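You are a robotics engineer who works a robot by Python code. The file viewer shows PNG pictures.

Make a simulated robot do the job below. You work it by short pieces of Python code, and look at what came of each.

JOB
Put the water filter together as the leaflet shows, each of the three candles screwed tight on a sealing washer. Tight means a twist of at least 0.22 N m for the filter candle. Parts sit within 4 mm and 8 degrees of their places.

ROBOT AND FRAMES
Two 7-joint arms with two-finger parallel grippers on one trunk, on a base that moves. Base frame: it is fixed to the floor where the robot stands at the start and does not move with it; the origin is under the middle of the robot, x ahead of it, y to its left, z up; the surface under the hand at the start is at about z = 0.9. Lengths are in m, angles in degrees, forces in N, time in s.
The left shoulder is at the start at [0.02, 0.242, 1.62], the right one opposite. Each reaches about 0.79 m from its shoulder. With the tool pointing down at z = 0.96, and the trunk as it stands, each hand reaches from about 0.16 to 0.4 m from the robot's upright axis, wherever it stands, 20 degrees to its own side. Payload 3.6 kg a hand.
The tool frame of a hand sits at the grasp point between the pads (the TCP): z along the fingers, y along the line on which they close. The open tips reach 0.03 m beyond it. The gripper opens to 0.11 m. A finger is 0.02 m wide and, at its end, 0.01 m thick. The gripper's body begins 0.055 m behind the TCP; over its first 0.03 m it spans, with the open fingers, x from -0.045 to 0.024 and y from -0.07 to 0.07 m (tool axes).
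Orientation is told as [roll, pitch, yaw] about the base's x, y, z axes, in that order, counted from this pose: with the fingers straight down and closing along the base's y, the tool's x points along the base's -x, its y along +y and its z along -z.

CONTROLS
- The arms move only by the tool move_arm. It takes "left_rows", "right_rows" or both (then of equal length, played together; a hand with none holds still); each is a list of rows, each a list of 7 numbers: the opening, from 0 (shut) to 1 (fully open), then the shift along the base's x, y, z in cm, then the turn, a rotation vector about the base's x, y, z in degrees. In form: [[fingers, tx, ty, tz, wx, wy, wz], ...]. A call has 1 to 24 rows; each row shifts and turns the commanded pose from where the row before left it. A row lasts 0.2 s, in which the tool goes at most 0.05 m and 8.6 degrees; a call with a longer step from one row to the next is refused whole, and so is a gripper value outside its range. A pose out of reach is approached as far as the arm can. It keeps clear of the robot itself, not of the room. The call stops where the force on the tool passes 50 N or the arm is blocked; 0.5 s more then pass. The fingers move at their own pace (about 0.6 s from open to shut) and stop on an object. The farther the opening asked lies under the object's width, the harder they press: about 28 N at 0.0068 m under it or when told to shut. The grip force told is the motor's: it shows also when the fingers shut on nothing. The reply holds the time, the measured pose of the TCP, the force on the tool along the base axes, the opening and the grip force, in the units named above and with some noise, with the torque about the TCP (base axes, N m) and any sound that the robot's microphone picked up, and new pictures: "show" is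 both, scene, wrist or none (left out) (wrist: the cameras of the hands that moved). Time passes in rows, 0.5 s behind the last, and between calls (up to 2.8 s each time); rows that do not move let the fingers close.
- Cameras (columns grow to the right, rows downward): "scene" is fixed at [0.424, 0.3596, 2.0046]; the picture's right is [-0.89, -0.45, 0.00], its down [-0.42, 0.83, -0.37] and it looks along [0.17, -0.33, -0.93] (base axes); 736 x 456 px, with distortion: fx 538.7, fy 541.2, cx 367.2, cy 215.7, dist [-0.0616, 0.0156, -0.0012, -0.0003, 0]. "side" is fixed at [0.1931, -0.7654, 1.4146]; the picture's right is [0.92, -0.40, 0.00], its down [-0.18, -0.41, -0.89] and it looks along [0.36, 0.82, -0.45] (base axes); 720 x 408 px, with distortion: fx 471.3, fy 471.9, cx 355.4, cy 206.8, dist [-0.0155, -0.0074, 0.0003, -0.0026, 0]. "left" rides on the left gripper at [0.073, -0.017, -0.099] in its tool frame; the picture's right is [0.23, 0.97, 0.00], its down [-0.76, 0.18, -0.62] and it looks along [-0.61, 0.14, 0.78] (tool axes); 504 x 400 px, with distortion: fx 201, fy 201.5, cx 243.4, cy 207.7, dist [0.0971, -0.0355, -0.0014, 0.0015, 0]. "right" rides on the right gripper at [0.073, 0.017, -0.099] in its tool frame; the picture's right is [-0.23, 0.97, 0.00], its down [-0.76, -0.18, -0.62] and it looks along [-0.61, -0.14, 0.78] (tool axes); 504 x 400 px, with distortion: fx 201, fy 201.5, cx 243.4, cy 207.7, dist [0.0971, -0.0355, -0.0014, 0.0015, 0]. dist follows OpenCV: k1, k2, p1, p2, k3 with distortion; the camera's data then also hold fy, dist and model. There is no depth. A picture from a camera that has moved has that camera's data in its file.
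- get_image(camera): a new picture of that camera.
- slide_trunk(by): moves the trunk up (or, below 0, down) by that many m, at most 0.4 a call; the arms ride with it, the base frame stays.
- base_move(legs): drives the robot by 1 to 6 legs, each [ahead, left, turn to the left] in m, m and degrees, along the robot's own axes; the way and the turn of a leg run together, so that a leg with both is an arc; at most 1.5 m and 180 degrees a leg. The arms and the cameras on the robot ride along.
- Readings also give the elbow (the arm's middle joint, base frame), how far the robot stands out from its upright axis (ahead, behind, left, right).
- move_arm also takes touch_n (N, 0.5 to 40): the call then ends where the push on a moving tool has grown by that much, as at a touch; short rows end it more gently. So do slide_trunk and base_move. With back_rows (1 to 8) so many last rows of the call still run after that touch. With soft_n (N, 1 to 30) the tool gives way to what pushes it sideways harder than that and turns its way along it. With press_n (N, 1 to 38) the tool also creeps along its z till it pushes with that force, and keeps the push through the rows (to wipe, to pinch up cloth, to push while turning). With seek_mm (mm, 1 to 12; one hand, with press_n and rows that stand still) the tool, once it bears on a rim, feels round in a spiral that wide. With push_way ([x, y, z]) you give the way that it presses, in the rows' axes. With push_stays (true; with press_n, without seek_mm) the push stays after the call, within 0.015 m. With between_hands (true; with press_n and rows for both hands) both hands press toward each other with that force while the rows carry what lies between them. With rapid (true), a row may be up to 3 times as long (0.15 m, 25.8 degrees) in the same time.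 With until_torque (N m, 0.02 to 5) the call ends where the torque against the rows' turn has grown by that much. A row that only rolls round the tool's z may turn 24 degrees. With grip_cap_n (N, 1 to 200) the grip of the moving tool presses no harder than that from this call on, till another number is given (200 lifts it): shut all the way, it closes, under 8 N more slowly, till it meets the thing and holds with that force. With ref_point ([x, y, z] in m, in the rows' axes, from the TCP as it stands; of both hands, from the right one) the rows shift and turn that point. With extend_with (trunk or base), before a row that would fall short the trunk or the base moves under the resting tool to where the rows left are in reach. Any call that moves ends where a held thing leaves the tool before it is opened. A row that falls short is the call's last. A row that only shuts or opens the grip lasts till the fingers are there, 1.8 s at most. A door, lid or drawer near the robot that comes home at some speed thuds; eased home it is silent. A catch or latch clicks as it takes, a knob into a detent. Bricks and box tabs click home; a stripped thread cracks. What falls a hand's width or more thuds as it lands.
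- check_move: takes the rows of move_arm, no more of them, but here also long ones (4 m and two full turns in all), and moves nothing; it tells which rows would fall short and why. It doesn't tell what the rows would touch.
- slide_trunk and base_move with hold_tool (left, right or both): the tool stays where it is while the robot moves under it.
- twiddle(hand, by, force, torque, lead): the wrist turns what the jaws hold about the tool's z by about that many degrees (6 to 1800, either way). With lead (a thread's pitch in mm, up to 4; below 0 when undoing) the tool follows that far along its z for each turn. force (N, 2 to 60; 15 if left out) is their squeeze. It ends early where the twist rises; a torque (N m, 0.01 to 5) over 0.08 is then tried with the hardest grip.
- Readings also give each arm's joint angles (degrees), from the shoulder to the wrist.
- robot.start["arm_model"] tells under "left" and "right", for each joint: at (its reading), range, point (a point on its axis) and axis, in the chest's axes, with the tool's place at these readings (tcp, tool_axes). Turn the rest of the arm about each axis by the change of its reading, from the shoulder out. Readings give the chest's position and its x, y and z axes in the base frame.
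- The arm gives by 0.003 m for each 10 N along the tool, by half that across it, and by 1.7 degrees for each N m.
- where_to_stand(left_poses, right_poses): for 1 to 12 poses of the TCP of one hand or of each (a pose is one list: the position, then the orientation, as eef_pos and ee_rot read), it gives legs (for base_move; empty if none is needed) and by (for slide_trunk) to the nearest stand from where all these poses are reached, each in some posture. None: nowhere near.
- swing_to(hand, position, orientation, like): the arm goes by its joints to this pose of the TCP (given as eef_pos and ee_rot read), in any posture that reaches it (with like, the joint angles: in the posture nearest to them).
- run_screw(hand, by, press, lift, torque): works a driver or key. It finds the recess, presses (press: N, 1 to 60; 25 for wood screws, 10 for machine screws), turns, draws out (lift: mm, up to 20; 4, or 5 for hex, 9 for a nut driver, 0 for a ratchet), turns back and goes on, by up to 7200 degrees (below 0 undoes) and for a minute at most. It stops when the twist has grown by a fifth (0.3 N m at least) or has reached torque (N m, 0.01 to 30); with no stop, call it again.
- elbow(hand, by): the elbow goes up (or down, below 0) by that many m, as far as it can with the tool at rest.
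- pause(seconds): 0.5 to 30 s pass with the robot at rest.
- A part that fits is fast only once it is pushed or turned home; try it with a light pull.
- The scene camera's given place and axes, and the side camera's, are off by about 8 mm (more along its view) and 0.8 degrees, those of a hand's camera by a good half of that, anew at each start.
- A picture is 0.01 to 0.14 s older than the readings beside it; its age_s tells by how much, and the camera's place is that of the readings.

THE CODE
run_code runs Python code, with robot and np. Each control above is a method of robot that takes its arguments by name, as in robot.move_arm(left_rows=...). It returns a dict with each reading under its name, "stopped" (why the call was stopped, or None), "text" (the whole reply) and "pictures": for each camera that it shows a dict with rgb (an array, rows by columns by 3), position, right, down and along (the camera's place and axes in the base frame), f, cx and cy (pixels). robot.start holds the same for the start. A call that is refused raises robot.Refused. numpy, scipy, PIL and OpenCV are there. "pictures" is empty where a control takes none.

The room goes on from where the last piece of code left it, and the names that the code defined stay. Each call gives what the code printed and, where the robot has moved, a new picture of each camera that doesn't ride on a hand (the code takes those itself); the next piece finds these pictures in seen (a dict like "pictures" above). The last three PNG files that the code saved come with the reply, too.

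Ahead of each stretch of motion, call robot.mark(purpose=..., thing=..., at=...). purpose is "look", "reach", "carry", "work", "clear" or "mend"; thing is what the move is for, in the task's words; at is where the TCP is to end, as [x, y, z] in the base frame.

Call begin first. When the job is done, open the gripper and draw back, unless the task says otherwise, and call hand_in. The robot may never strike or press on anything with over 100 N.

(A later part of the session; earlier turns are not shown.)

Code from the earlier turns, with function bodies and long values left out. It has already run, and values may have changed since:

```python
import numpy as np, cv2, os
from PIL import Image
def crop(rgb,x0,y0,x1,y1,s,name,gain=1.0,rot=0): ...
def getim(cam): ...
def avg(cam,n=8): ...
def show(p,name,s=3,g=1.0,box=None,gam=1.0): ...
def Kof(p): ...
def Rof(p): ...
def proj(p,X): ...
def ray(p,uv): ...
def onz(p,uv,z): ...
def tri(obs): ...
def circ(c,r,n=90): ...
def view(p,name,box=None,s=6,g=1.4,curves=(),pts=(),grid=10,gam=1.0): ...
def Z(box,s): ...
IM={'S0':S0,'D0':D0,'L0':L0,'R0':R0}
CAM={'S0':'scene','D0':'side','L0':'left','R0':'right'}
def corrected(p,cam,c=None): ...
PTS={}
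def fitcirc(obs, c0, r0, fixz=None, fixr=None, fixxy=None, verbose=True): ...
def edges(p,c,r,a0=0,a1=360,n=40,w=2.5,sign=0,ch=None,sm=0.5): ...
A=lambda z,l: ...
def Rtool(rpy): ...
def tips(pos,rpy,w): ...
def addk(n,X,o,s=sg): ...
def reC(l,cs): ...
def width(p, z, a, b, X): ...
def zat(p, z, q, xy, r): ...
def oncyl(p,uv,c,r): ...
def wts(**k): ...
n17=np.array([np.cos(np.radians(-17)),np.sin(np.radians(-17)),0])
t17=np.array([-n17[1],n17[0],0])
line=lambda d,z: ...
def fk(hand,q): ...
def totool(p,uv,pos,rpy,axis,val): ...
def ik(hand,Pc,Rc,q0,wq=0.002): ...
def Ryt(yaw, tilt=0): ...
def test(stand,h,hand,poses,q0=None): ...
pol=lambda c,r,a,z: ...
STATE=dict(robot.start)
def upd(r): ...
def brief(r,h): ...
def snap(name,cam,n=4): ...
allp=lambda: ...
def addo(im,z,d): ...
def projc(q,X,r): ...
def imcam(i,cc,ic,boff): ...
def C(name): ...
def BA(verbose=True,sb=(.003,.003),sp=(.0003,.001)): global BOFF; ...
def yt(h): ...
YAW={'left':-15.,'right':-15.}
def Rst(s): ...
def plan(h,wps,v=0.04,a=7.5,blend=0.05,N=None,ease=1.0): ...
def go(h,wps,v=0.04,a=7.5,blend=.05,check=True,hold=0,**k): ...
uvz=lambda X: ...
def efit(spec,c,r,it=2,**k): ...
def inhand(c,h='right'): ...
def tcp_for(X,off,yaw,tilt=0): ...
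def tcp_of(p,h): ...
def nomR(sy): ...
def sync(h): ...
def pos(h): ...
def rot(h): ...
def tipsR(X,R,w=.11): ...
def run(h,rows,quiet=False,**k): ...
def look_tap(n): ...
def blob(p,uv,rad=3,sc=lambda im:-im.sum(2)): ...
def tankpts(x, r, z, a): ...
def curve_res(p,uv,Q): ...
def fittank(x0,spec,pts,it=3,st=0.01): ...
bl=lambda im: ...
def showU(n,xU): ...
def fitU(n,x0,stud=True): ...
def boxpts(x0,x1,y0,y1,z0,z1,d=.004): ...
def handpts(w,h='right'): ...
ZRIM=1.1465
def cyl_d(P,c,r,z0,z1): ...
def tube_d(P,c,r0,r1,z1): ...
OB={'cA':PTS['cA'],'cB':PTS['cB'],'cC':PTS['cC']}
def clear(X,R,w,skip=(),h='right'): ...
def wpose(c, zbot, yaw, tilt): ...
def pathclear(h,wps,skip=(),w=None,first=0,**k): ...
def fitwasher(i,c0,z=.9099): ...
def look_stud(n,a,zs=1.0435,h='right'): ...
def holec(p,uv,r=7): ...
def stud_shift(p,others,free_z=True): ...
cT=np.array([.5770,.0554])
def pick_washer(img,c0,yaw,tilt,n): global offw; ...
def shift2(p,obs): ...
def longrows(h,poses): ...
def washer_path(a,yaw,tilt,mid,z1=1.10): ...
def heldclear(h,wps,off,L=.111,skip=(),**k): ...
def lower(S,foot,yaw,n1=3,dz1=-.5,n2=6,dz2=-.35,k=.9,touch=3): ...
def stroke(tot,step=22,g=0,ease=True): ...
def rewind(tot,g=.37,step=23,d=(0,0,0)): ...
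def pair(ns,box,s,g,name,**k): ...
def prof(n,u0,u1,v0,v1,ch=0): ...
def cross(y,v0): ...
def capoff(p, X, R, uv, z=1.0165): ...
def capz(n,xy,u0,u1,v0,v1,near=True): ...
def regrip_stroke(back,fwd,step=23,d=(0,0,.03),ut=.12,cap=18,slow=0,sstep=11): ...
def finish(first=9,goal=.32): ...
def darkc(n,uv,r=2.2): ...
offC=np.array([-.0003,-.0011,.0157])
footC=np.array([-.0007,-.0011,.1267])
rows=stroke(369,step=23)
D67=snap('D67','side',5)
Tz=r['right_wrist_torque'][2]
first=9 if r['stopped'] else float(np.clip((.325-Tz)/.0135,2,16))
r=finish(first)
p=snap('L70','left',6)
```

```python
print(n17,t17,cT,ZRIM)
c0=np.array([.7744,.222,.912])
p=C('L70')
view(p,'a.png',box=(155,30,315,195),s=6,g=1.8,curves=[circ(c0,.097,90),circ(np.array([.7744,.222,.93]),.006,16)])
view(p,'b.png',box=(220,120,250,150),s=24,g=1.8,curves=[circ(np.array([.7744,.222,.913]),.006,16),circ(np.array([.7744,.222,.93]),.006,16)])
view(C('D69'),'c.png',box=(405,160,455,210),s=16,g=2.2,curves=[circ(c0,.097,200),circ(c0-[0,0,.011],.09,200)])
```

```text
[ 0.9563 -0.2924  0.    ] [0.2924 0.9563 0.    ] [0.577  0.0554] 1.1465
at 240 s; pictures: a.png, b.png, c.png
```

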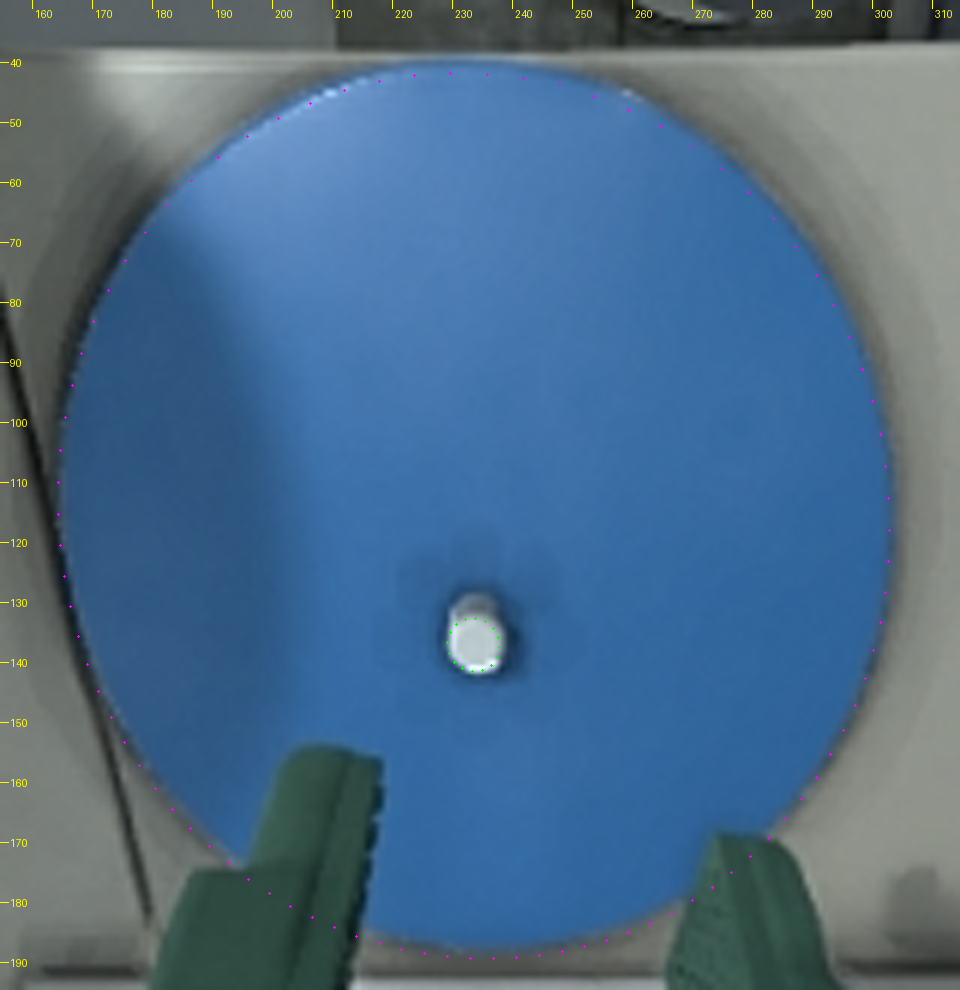

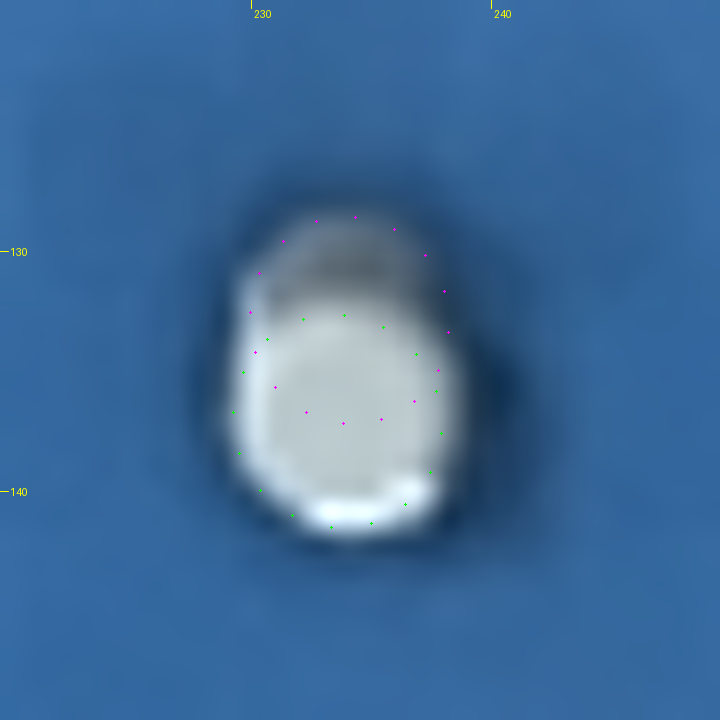

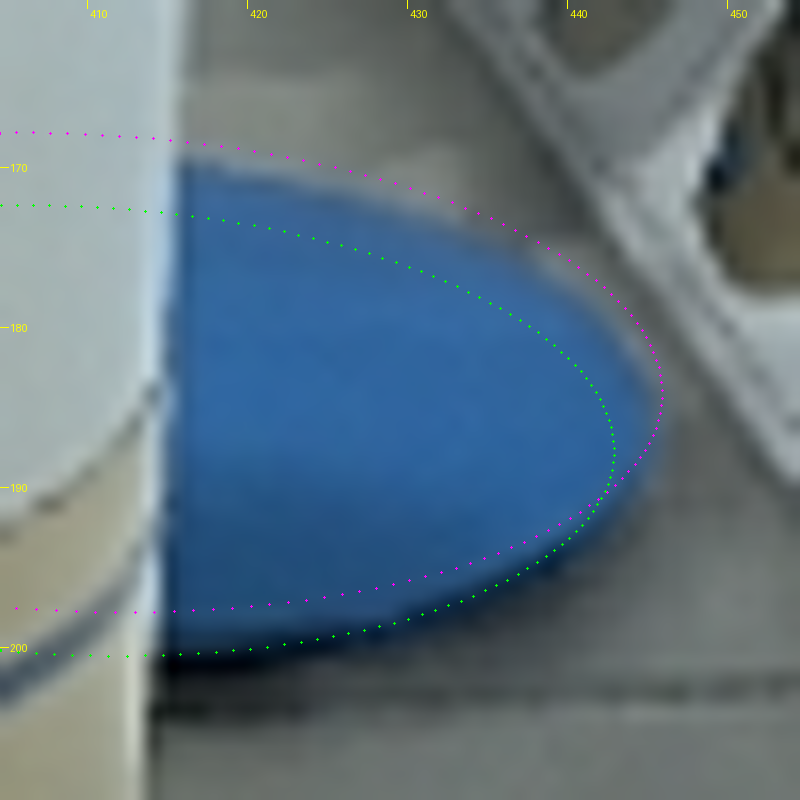

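```python
bl=[1,0,-1]
c,r_,obs=efit([('L70',0,360,bl),('S64',130,330,bl),('D69',-75,20,bl)],np.array([.7735,.2225,.907]),.0975,it=3)
c2,r2,obs2=efit([('L70',0,360,bl),('S64',130,330,bl)],np.array([.7735,.2225,.907]),.0975,it=3)
print([k for k in IM if CAM[k]=='scene'][:12])
pin=np.array([.7744,.222,.93])
ims=[]
import io
for n in ('L0','L1','L2','L3','L4','L5','L15','L20','L21','L22','L24'):
    q=C(n); print(n,np.round(q['position'],3),np.round(proj(q,pin)[0],1))
```

```text
c [0.7732 0.2227 0.9071] r 0.0978 rms 0.18
c [0.7732 0.2227 0.9073] r 0.0978 rms 0.18
['S0', 'S1', 'S3', 'S6', 'S8', 'S11', 'S13', 'S15', 'S17', 'S18', 'S19', 'S20']
L0 [0.32  0.129 1.364] [241.1 237.4]
L1 [0.491 0.176 1.363] [267.1 188.7]
L2 [0.488 0.175 1.265] [271.3 214.5]
L3 [0.488 0.175 1.265] [271.2 214.4]
L4 [0.625 0.308 1.233] [222.9 174.9]
L5 [0.686 0.266 1.211] [233.3 136.9]
L15 [0.685 0.266 1.211] [233.5 137.2]
L20 [0.685 0.265 1.211] [233.5 137.1]
L21 [0.685 0.266 1.211] [233.3 137.2]
L22 [0.685 0.266 1.211] [233.4 137.3]
L24 [0.685 0.266 1.211] [233.3 137.2]
at 240 s; pictures: none, as the robot has not moved
```

```python
def tiles(ns,P,curves,name,h=13,s=12,g=2.0):
    ims=[]
    for n in ns:
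        q=C(n); u,v=proj(q,P)[0]; b=io.BytesIO(); b.name='x.png'; view(q,b,box=(u-h,v-h,u+h,v+h),s=s,g=g,curves=curves,grid=5); b.seek(0); a=np.array(Image.open(b)); o=np.zeros((2*h*s,2*h*s,3),np.uint8); o[:a.shape[0],:a.shape[1]]=a[:2*h*s,:2*h*s]; ims.append(o)
    Image.fromarray(np.hstack(ims)).save(name)
cv=[circ(np.array([.7732,.2227,z]),.006,16) for z in (.910,.927)]
tiles(('S0','L1','L2','L4','L70'),np.array([.7732,.2227,.92]),cv,'a.png',h=10,s=16)
```

```text
at 240 s; pictures: a.png
```

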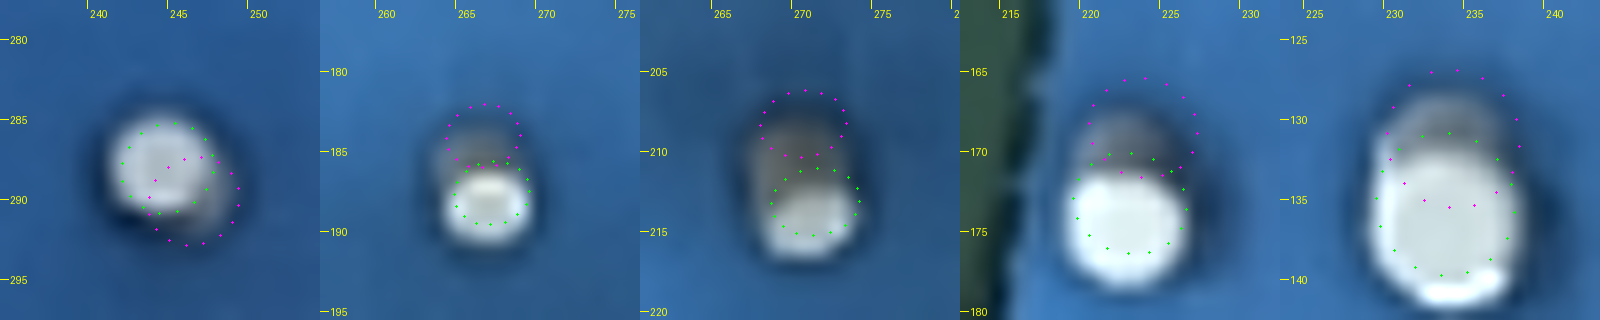

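```python
PIN=np.array([.7732,.2227,.9315])
def simel(h,poses):
    Ac=np.array(STATE['chest axes']).T; pc=np.array(STATE['chest position']); q=np.array(STATE[h+'_joint angles'],float)
    p0=pos(h); y0=YAW[h]
    for X_,y in poses:
        for u in np.linspace(0,1,7)[1:]:
            Xi=p0+(np.array(X_)-p0)*u; q,e,ea=ik(h,Ac.T@(Xi-pc),Ac.T@Ryt(y0+(y-y0)*u),q)
        el=Ac@fk(h,q)[2][3]+pc; print(np.round(X_,3),y,'q',np.round(q),'err',round(e,1),'elbow',np.round(el,3),'v',round(el@t17,3)); p0=np.array(X_); y0=y
PL=[([.7732,.2227,.95],-30),([.7732,.2227,1.0],-30),([.755,.205,1.22],-30),([.67,.135,1.225],-30),([.5775,.055,1.22],-30),([.5775,.055,1.19],-30),([.5775,.055,1.24],-30),([.70,.2,1.25],-30)]
simel('left',[(pos('left'),-30)]+PL)
print(robot.check_move(left_rows=longrows('left',[(X_,Ryt(y)) for X_,y in PL[:4]]))['text'])
OB['sC']=np.array([.5440,.0250,1.1405])
KN=np.array([.4472,-.3166,.933])
wK=[dict(d=[0,0,.06],g=.42,tilt=0,b=.025),dict(p=[KN[0]+.02,KN[1]+.09,1.215],yaw=0,g=.52,b=.10),dict(p=[KN[0],KN[1],1.03],yaw=45,b=.04),dict(p=[KN[0],KN[1],.9555],yaw=45)]
pathclear('right',wK,skip=('sC','lidknob'),w=.057,v=.04,a=8,first=1)
rows,Q=plan('right',wK,v=.04,a=8); print(np.round(Q[:,:4],3)); print(robot.check_move(right_rows=rows)['text'])
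```

```text
[0.75  0.244 1.118] -30 q [  84.   37.  -73.   75.  122. -123.   64.] err 0.0 elbow [0.549 0.449 1.269] v 0.59
[0.773 0.223 0.95 ] -30 q [ 69.  25. -72.  53.  98. -99.  41.] err 0.0 elbow [0.541 0.389 1.191] v 0.53
[0.773 0.223 1.   ] -30 q [  73.   28.  -72.   59.  104. -106.   48.] err 0.0 elbow [0.547 0.402 1.212] v 0.545
[0.755 0.205 1.22 ] -30 q [  98.   30.  -78.   66.  137. -133.   71.] err 0.0 elbow [0.56  0.406 1.336] v 0.552
[0.67  0.135 1.225] -30 q [ 102.   28.  -82.   84.  142. -128.   88.] err 0.0 elbow [0.559 0.395 1.352] v 0.541
[0.578 0.055 1.22 ] -30 q [ 104.   17.  -85.   93.  142. -121.  103.] err 0.0 elbow [0.559 0.341 1.367] v 0.489
[0.578 0.055 1.19 ] -30 q [ 100.   18.  -85.   95.  137. -119.  103.] err 0.0 elbow [0.563 0.342 1.345] v 0.491
[0.578 0.055 1.24 ] -30 q [ 107.   17.  -85.   92.  146. -122.  103.] err 0.0 elbow [0.556 0.339 1.381] v 0.487
[0.7  0.2  1.25] -30 q [ 104.   35.  -82.   82.  146. -134.   83.] err 0.0 elbow [0.55  0.435 1.36 ] v 0.576
every row is in reach
rows 19 min clear [(29.6, 'fing', 'tank', 1.0), (32.7, 'fing', 'tank', 1.3), (36.4, 'fing', 'peg3', 18.0)]
[[  0.544   0.025   1.172 -68.113]
 [  0.544   0.023   1.205 -67.576]
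 [  0.536  -0.004   1.217 -60.263]
 [  0.527  -0.033   1.216 -52.44 ]
 [  0.518  -0.062   1.216 -44.617]
 [  0.509  -0.091   1.216 -36.793]
 [  0.5    -0.12    1.216 -28.97 ]
 [  0.491  -0.148   1.216 -21.146]
 [  0.483  -0.176   1.213 -13.323]
 [  0.475  -0.202   1.204  -5.5  ]
 [  0.469  -0.225   1.189   2.324]
 [  0.464  -0.245   1.168  10.147]
 [  0.459  -0.262   1.141  17.97 ]
 [  0.456  -0.278   1.109  25.794]
 [  0.452  -0.294   1.077  33.617]
 [  0.449  -0.309   1.043  41.096]
 [  0.447  -0.316   1.004  44.799]
 [  0.447  -0.317   0.971  45.   ]
 [  0.447  -0.317   0.956  45.   ]]
every row is in reach
at 240 s; pictures: scene, side
```

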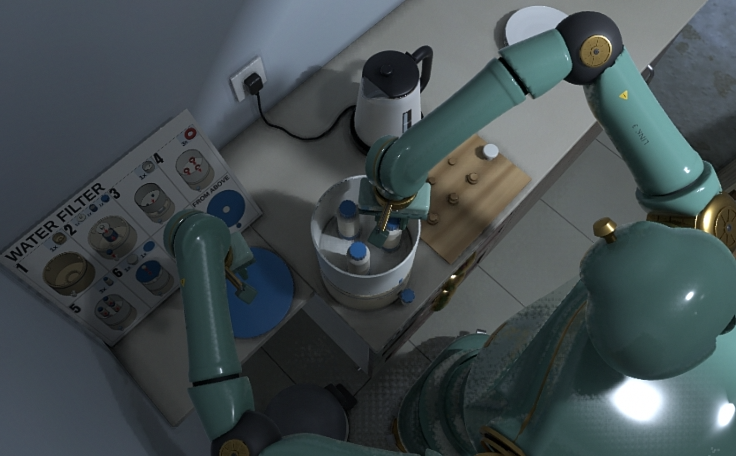

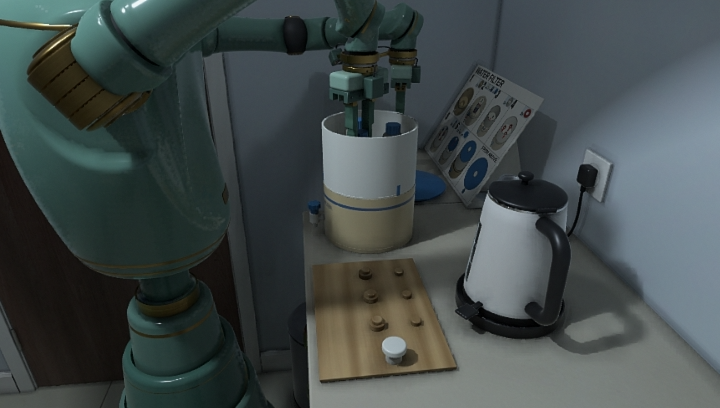

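```python
robot.mark(purpose='clear',thing='third filter candle',at=[0.544,0.025,1.157])
r=run('right',[[.38,0,0,0,0,0,0]])
robot.mark(purpose='reach',thing='lid knob',at=[float(KN[0]),float(KN[1]),.953])
r=go('right',wK,v=.04,a=8)
p=snap('R71','right',4); X,R=tcp_of(IM['R71'],'right')
view(p,'a.png',box=(180,120,300,230),s=8,g=1.5,gam=.9,curves=[circ(KN,.018,40),circ(KN-[0,0,.008],.018,40),circ(KN-[0,0,.0275],.012,40),circ(X+R@np.array([0,-.0011,X[2]-KN[2]]),.018,40)])
D71=snap('D71','side',5); view(D71,'b.png',box=(365,310,425,375),s=12,g=1.5,curves=[circ(KN,.018,40),circ(KN-[0,0,.008],.018,40),circ(KN-[0,0,.0275],.012,40)])
S71=snap('S71','scene',6); view(S71,'c.png',box=(305,170,430,315),s=7,g=1.4)
```

```text
t 240.2 stop: None | pos [0.5448, 0.0257, 1.157] rot [0.0, 0.1, -68.8] F [-0.4, 0.4, -0.5] T [-0.01, -0.03, -0.02] w 0.042 gf 0.2 q [128.1, 4.6, -123.4, 96.6, 146.0, -72.4, 145.6] elb [0.3803, -0.1786, 1.4683]
    ["right joints allow a turn about the tool's z of: [40.0, -360.0]"]
   tcp [0.5446 0.0249 1.1571] [-68.68  -0.13  -0.13]
t 244.3 stop: None | pos [0.4477, -0.3161, 0.9585] rot [-0.1, 0.0, 45.2] F [0.3, 0.0, 0.5] T [0.02, 0.0, -0.01] w 0.0571 gf 0.1 q [86.6, 64.0, -111.3, 104.1, 100.7, -75.8, 3.9] elb [0.2034, -0.4116, 1.276]
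    ["right joints allow a turn about the tool's z of: [170.0, -170.0]"]
   tcp [ 0.4479 -0.3162  0.9577] [45.2   0.06 -0.13]
   err mm [0.7 0.4 2.2] rows 19
at 244 s; pictures: scene, side, a.png, b.png, c.png
```

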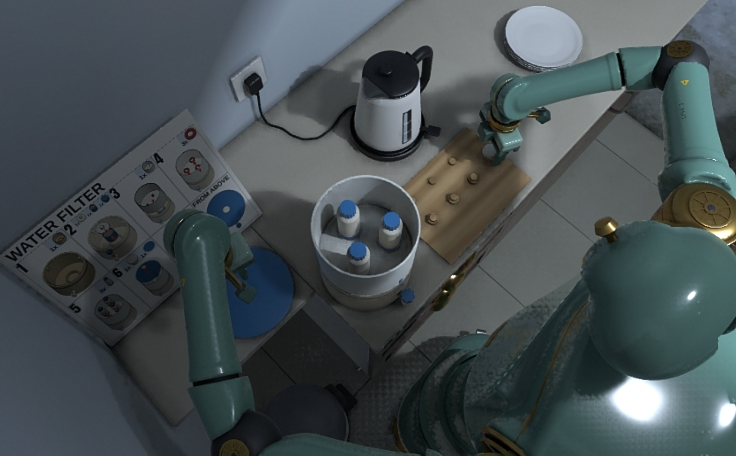

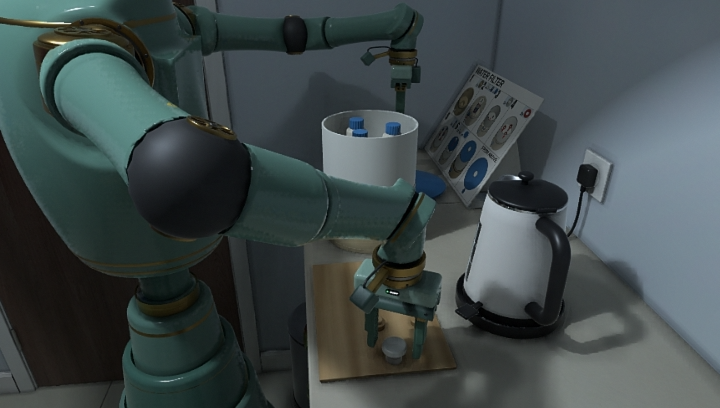

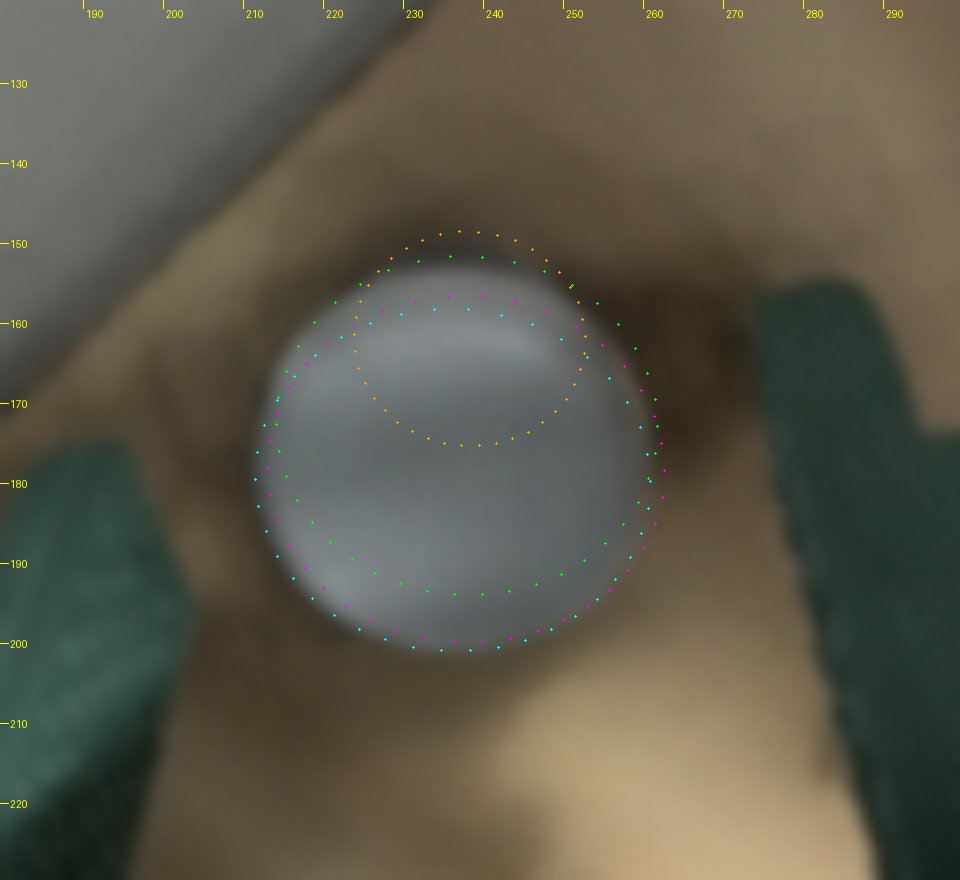

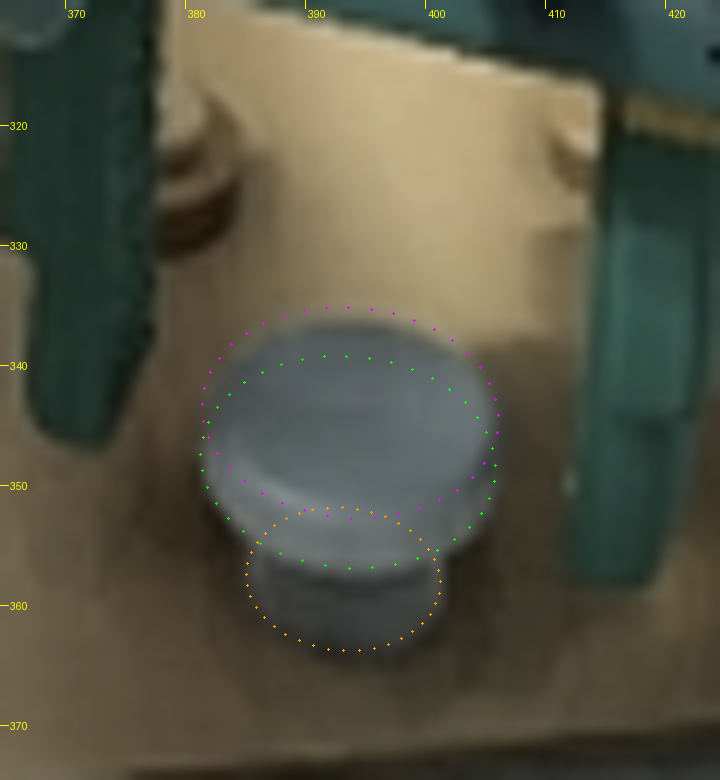

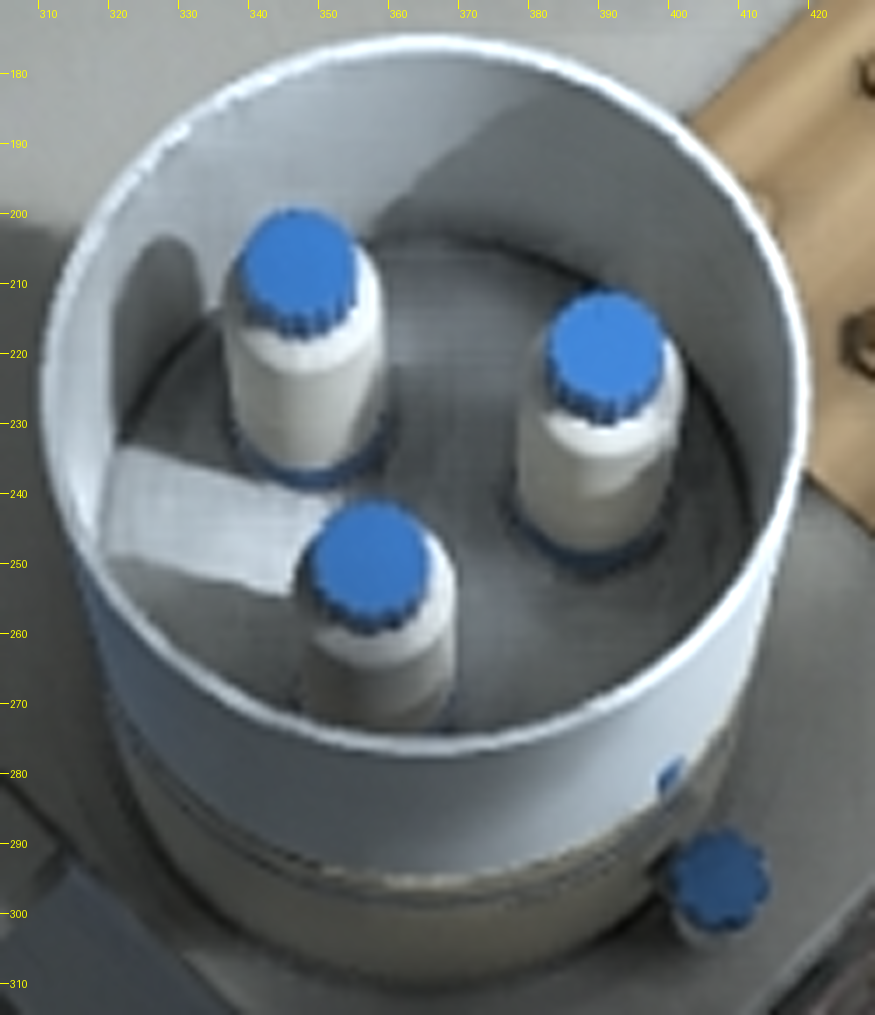

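```python
r=run('right',[[.45,0,0,-.4,0,0,0],[.41,0,0,-.35,0,0,0],[0,0,0,0,0,0,0]],grip_cap_n=200)
p=snap('R72','right',4); X,R=tcp_of(IM['R72'],'right')
view(p,'a.png',box=(180,120,300,230),s=8,g=1.5,gam=.9,curves=[circ(X+R@np.array([0,-.0011,X[2]-KN[2]]),.018,40),circ(X+R@np.array([0,-.0011,X[2]-KN[2]+.008]),.018,40)])
robot.mark(purpose='reach',thing='lid',at=[.7732,.2227,.950])
sync('left')
wL=[dict(p=[.7732,.2227,1.02],yaw=-30,tilt=0,g=.27,b=.04),dict(p=[.7732,.2227,.956],yaw=-30)]
r=go('left',wL,v=.035)
p=snap('L72','left',5); X,R=tcp_of(IM['L72'],'left'); print(X,STATE['left_elbow']@t17)
view(p,'b.png',box=(200,130,300,220),s=10,g=1.6,curves=[circ(PIN,.00625,24),circ(PIN-[0,0,.0155],.00625,24)],pts=[X+R@np.array([sx*.01,sy*STATE['left_width']/2,.032]) for sx in(-1,1) for sy in(-1,1)])
view(p,'c.png',s=2,g=1.5,grid=50,curves=[circ(np.array([.7732,.2227,.9071]),.0978,120)])
```

```text
t 246.4 stop: None | pos [0.4461, -0.3161, 0.9487] rot [-0.1, 0.0, 45.2] F [0.5, 0.2, 1.3] T [0.03, -0.02, 0.02] w 0.0341 gf 28.0 q [85.3, 63.6, -111.3, 103.3, 99.6, -74.4, 3.5] elb [0.2092, -0.4092, 1.2721]
    ["right joints allow a turn about the tool's z of: [170.0, -170.0]"]
   tcp [ 0.446  -0.315   0.9486] [45.17 -0.05 -0.18]
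t 248.0 stop: None | pos [0.7749, 0.2213, 0.9576] rot [0.0, -0.1, -30.0] F [-0.1, -0.8, 0.1] T [0.02, 0.0, -0.01] w 0.0301 gf 0.0 q [68.8, 24.3, -70.5, 52.2, 97.5, -99.7, 41.3] elb [0.5405, 0.3885, 1.1914]
    ["left joints allow a turn about the tool's z of: [210.0, -130.0]"]
   tcp [0.7753 0.2216 0.9554] [-30.01   0.11   0.08]
   err mm [ 2.1 -1.1 -0.6] rows 6
[0.7753 0.2216 0.9554] 0.5295513040942785
at 248 s; pictures: scene, side, a.png, b.png, c.png
```

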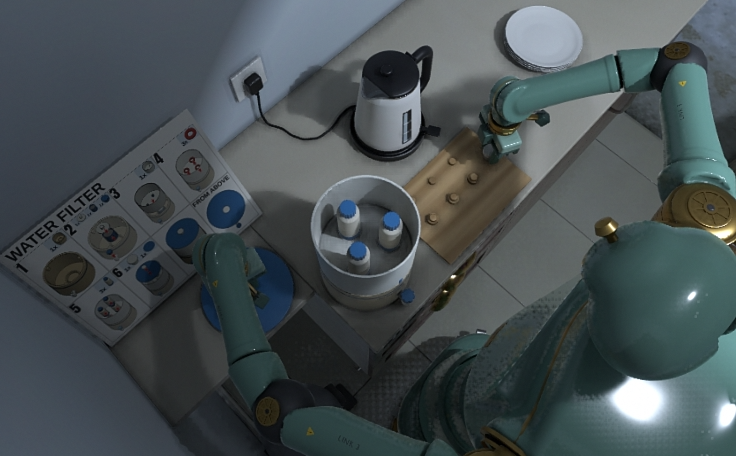

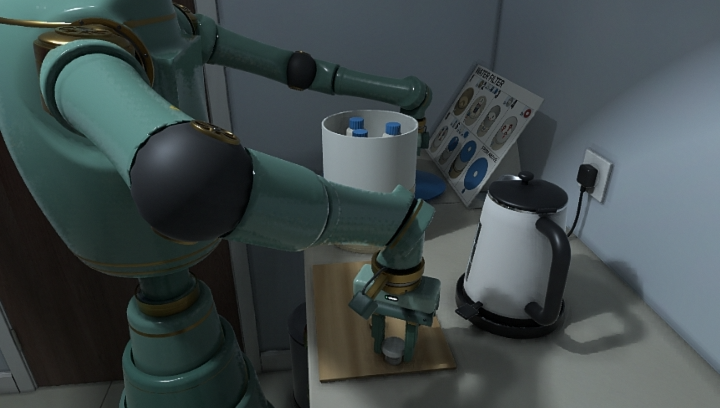

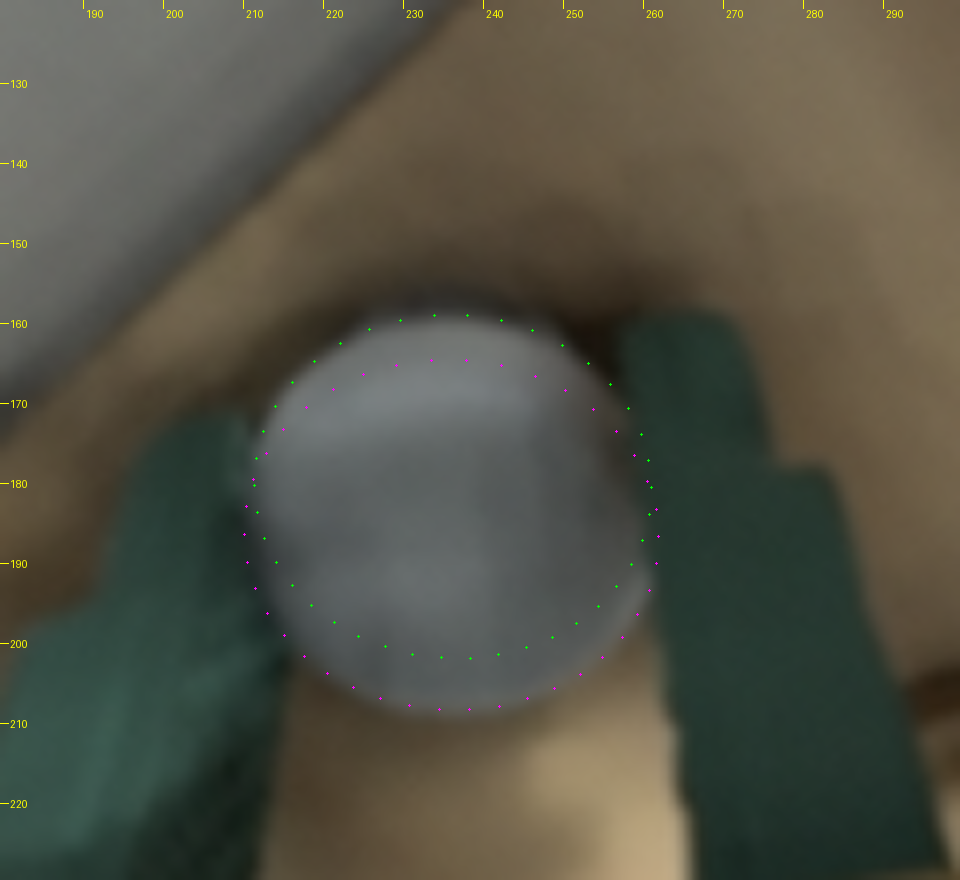

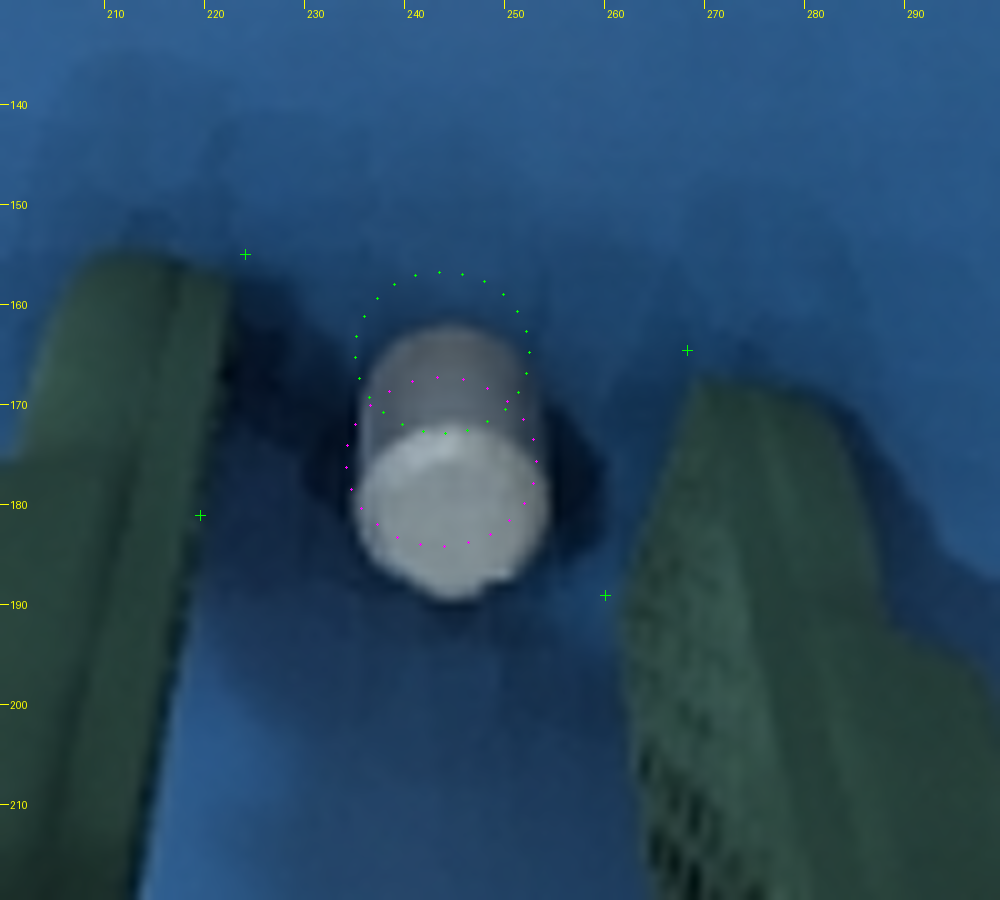

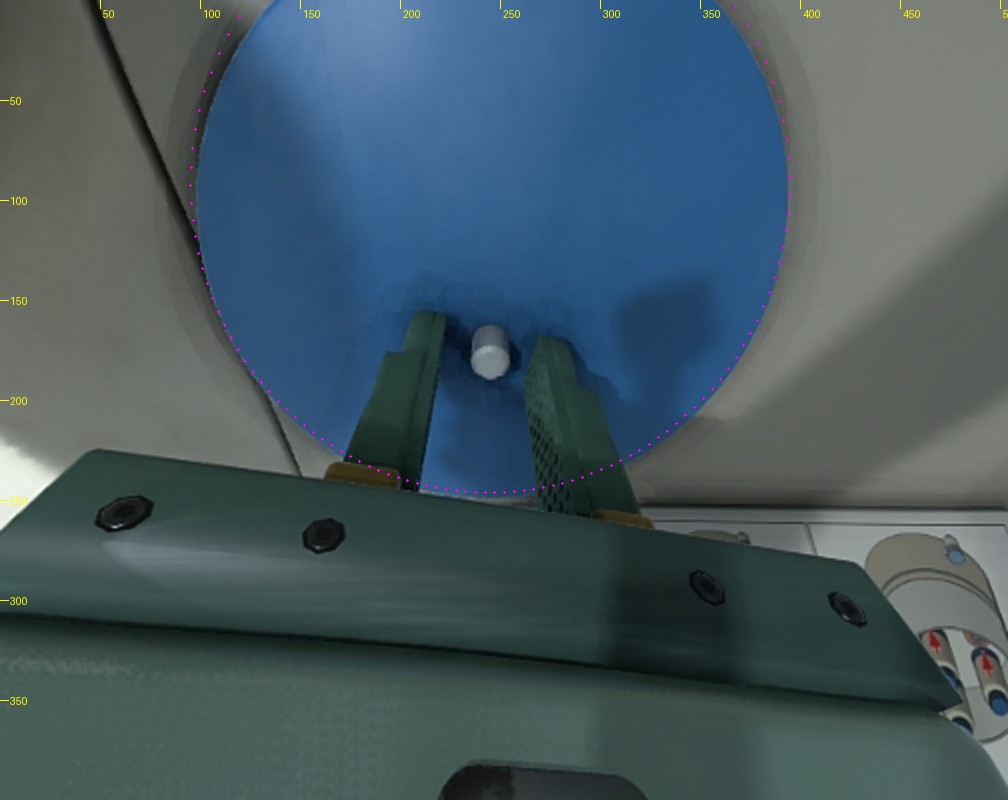

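```python
c,r_,obs=efit([('L72',0,360,bl)],np.array([.7745,.2222,.9065]),.0978,it=4,fixr=.0978)
print(len(obs[0][1]), R.T@(c-X))
for uv,nm in (((244.6,180.7),'top'),((244.3,170.2),'base')):
    zs=np.arange(.905,.945,.0002); e=[np.linalg.norm(proj(p,np.r_[c[:2],z])[0]-uv) for z in zs]; z=zs[np.argmin(e)]; print(nm,z,min(e),R.T@(np.r_[c[:2],z]-X))
for uv in ((222.5,157),(269,167.5),(262,191.5)):
    print(uv,[np.round(R.T@(onz(p,np.array([uv]),X[2]-zz)[0]-X),4) for zz in (.030,.032)])
view(p,'c.png',s=2,g=1.5,grid=50,curves=[circ(c,.0978,120),obs[0][1]])
```

```text
c [0.7763 0.2222 0.9078] r 0.0978 rms 0.30
42 [-0.0005  0.0009  0.0476]
top 0.932199999999997 0.29837677571004206 [-0.0006  0.001   0.0232]
base 0.9177999999999986 0.07508573776756088 [-0.0005  0.001   0.0376]
(222.5, 157) [array([ 0.0094, -0.0158,  0.03  ]), array([ 0.0085, -0.0158,  0.032 ])]
(269, 167.5) [array([0.009 , 0.0157, 0.03  ]), array([0.0081, 0.0162, 0.032 ])]
(262, 191.5) [array([-0.0105,  0.0165,  0.03  ]), array([-0.0117,  0.017 ,  0.032 ])]
at 248 s; pictures: c.png
```

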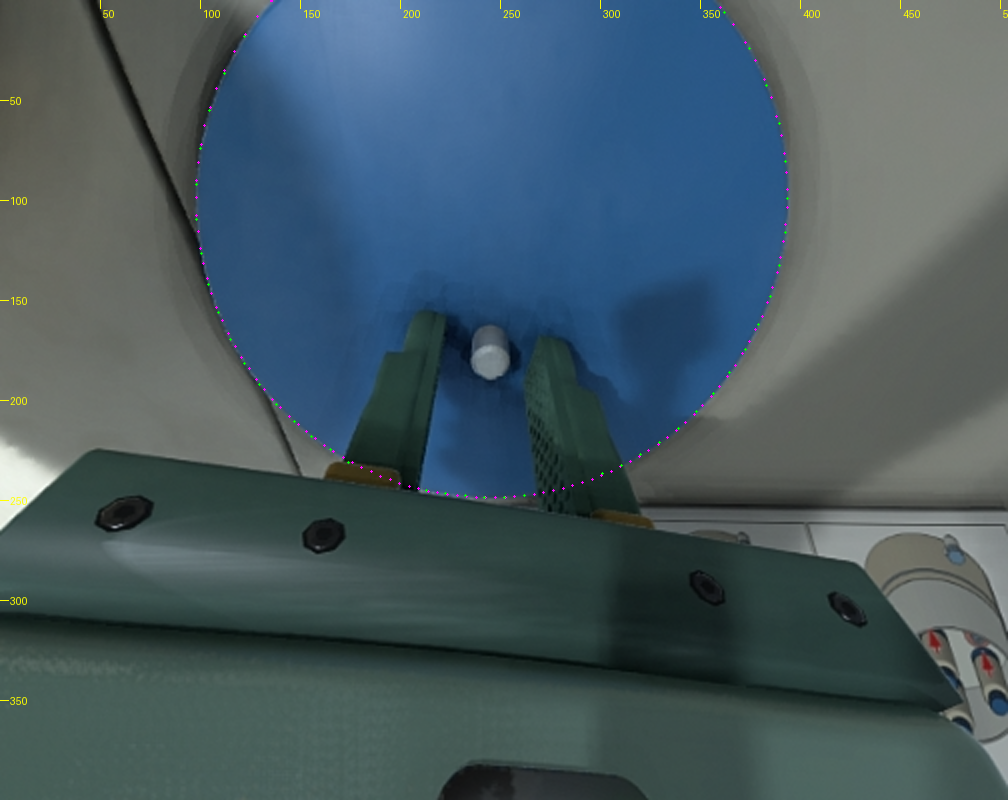

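```python
r=run('left',[[.22,.02,.035,-.28,0,0,0],[.18,.02,.035,-.22,0,0,0],[0,0,0,0,0,0,0]],grip_cap_n=200)
p=snap('L73','left',5); X,R=tcp_of(IM['L73'],'left')
c,r_,obs=efit([('L73',0,360,bl)],c,.0978,it=4,fixr=.0978); offL=R.T@(c-X); print(offL)
view(p,'b.png',box=(200,130,300,220),s=10,g=1.6,curves=[circ(c+[0,0,.0244],.00625,24),circ(c+[0,0,.010],.00625,24)])
S73=snap('S73','scene',6); D73=snap('D73','side',5)
cr,rr,obs=efit([('S73',150,400,None),('D73',0,360,None)],np.array([.5775,.055,1.1465]),.096,it=3)
view(C('S73'),'c.png',box=(300,165,430,290),s=8,g=1.3,curves=[circ(np.array([.5775,.055,1.1465]),.096,120),circ(np.array([.5775,.055,1.1465]),.0925,120)])
```

```text
t 249.2 stop: None | pos [0.774, 0.2216, 0.9532] rot [0.0, -0.1, -30.0] F [-0.1, -0.9, 1.7] T [-0.07, 0.03, 0.0] w 0.012 gf 28.5 q [68.4, 24.1, -70.5, 51.5, 97.0, -99.0, 40.6] elb [0.5442, 0.384, 1.1921]
    ["left joints allow a turn about the tool's z of: [210.0, -130.0]"]
   tcp [0.7749 0.2235 0.95  ] [-30.02   0.13   0.13]
c [0.7759 0.2228 0.9071] r 0.0978 rms 0.20
[-0.0011 -0.0001  0.0429]
c [0.5788 0.0554 1.1471] r 0.0953 rms 0.38
at 249 s; pictures: scene, side, b.png, c.png
```

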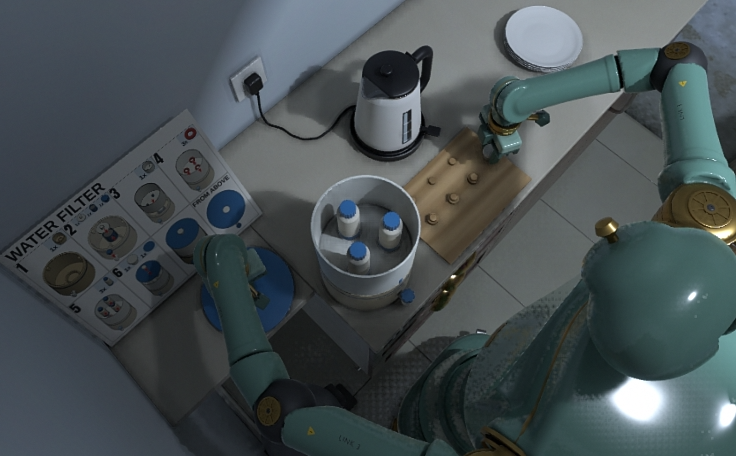

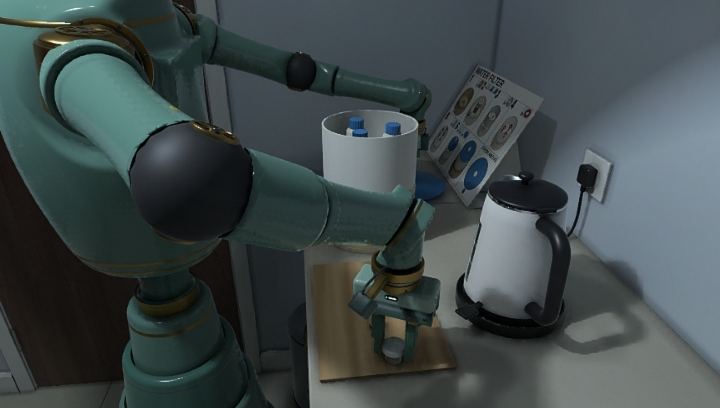

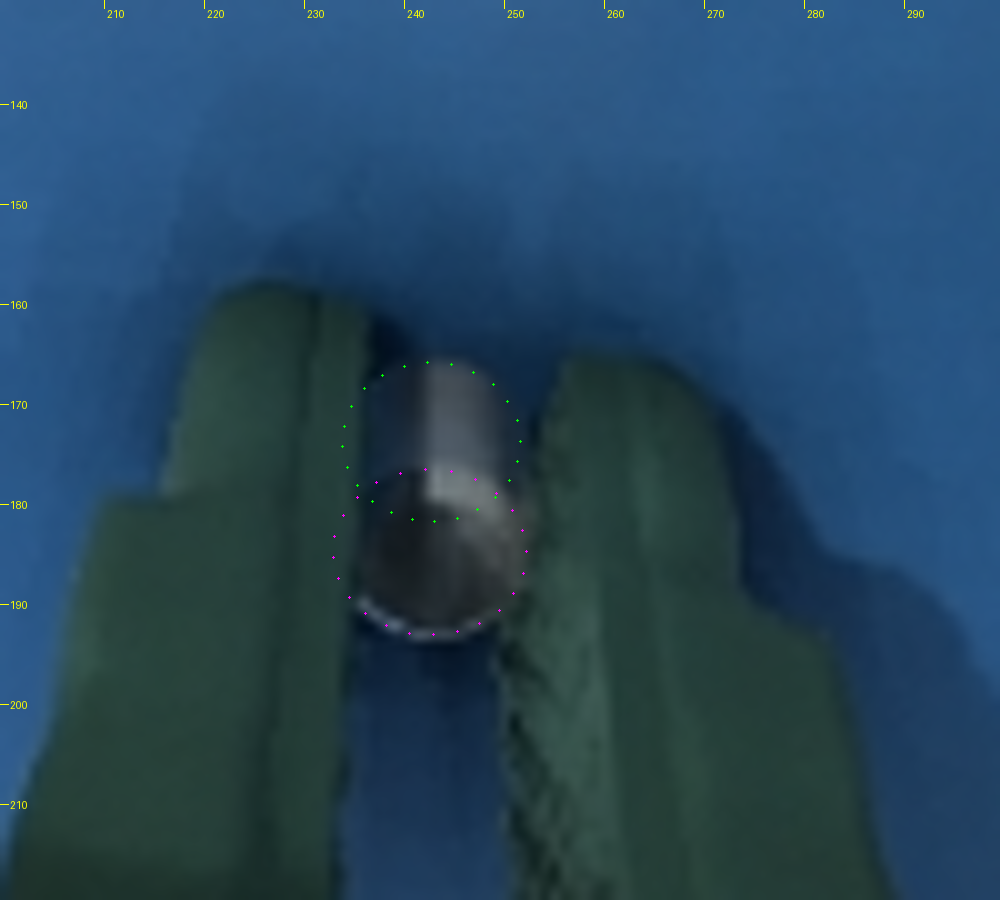

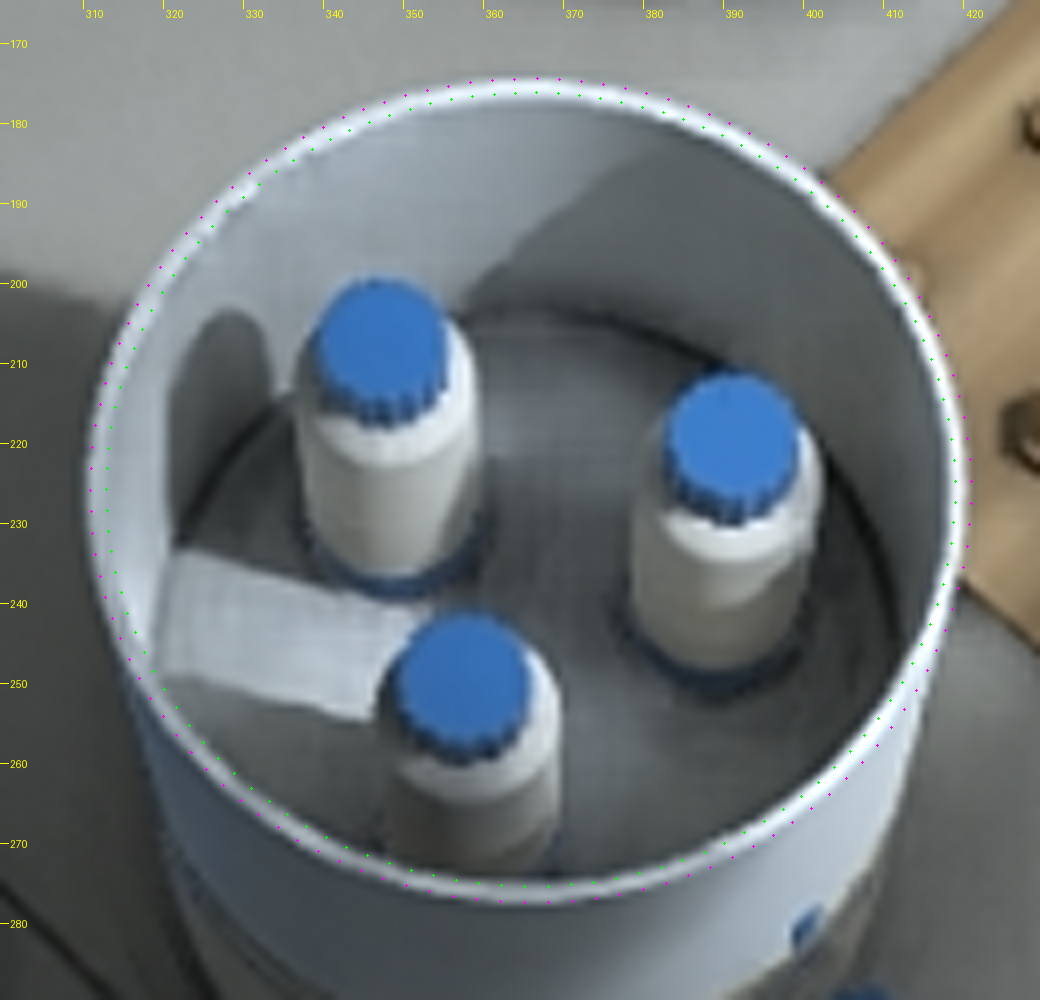

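```python
TK=np.array([.5782,.0553]); X0=pos('left')
XT=np.r_[TK,0]-Ryt(-30)@np.r_[offL[:2],0]
wL=[dict(p=[X0[0]-.002,X0[1]-.001,1.01],tilt=0,yaw=-30,b=.03),dict(p=[.760,.208,1.232],b=.045),dict(p=[XT[0]+.01,XT[1]+.008,1.23],b=.03),dict(p=[XT[0],XT[1],1.209])]
rows,Q=plan('left',wL,v=.035)
Qd=np.array([np.interp(np.arange(0,len(Q)-.99,.1),np.arange(len(Q)),Q[:,j]) for j in range(3)]).T
cl=np.hypot(np.clip(np.hypot(Qd[:,0]-TK[0],Qd[:,1]-TK[1])-.194,0,None),np.clip(Qd[:,2]-.05-1.1465,0,None)); print(np.round(cl[::5]*1000), len(rows))
robot.mark(purpose='carry',thing='lid',at=[float(XT[0]),float(XT[1]),1.192])
r=go('left',wL,v=.035)
print('elbow v',STATE['left_elbow']@t17)
p=snap('L74','left',5); X,R=tcp_of(IM['L74'],'left'); cl_=X+R@offL; print(X,cl_)
S74=snap('S74','scene',6); D74=snap('D74','side',6)
view(p,'a.png',s=2,g=1.5,grid=50,curves=[circ(cl_,.0978,120)])
view(D74,'b.png',box=(310,85,430,150),s=10,g=1.4,curves=[circ(cl_,.0978,120),circ(np.r_[TK,1.1465],.096,120)])
view(S74,'c.png',box=(300,160,430,300),s=7,g=1.3,curves=[circ(cl_,.0978,120),circ(np.r_[TK,1.1465],.096,120)])
```

```text
[64. 63. 63. 62. 60. 59. 57. 56. 54. 53. 52. 50. 49. 46. 44. 37. 37. 34. 35. 35. 35. 35. 34. 34. 34. 34. 34. 30. 27. 20. 12.] 16
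t 253.0 stop: None | pos [0.5763, 0.0543, 1.2127] rot [-0.1, 0.0, -30.0] F [-0.4, 0.3, -0.9] T [-0.03, -0.01, 0.0] w 0.012 gf 27.9 q [102.3, 17.1, -84.4, 93.2, 140.3, -120.8, 103.7] elb [0.5599, 0.3399, 1.3595]
    ["left joints allow a turn about the tool's z of: [300.0, -110.0]"]
   tcp [0.5754 0.0557 1.2119] [-30.08  -0.03  -0.  ]
   err mm [-1.9 -0.2  2.9] rows 16
elbow v 0.488746904026096
[0.5754 0.0557 1.2119] [0.5763 0.0551 1.169 ]
at 253 s; pictures: scene, side, a.png, b.png, c.png
```

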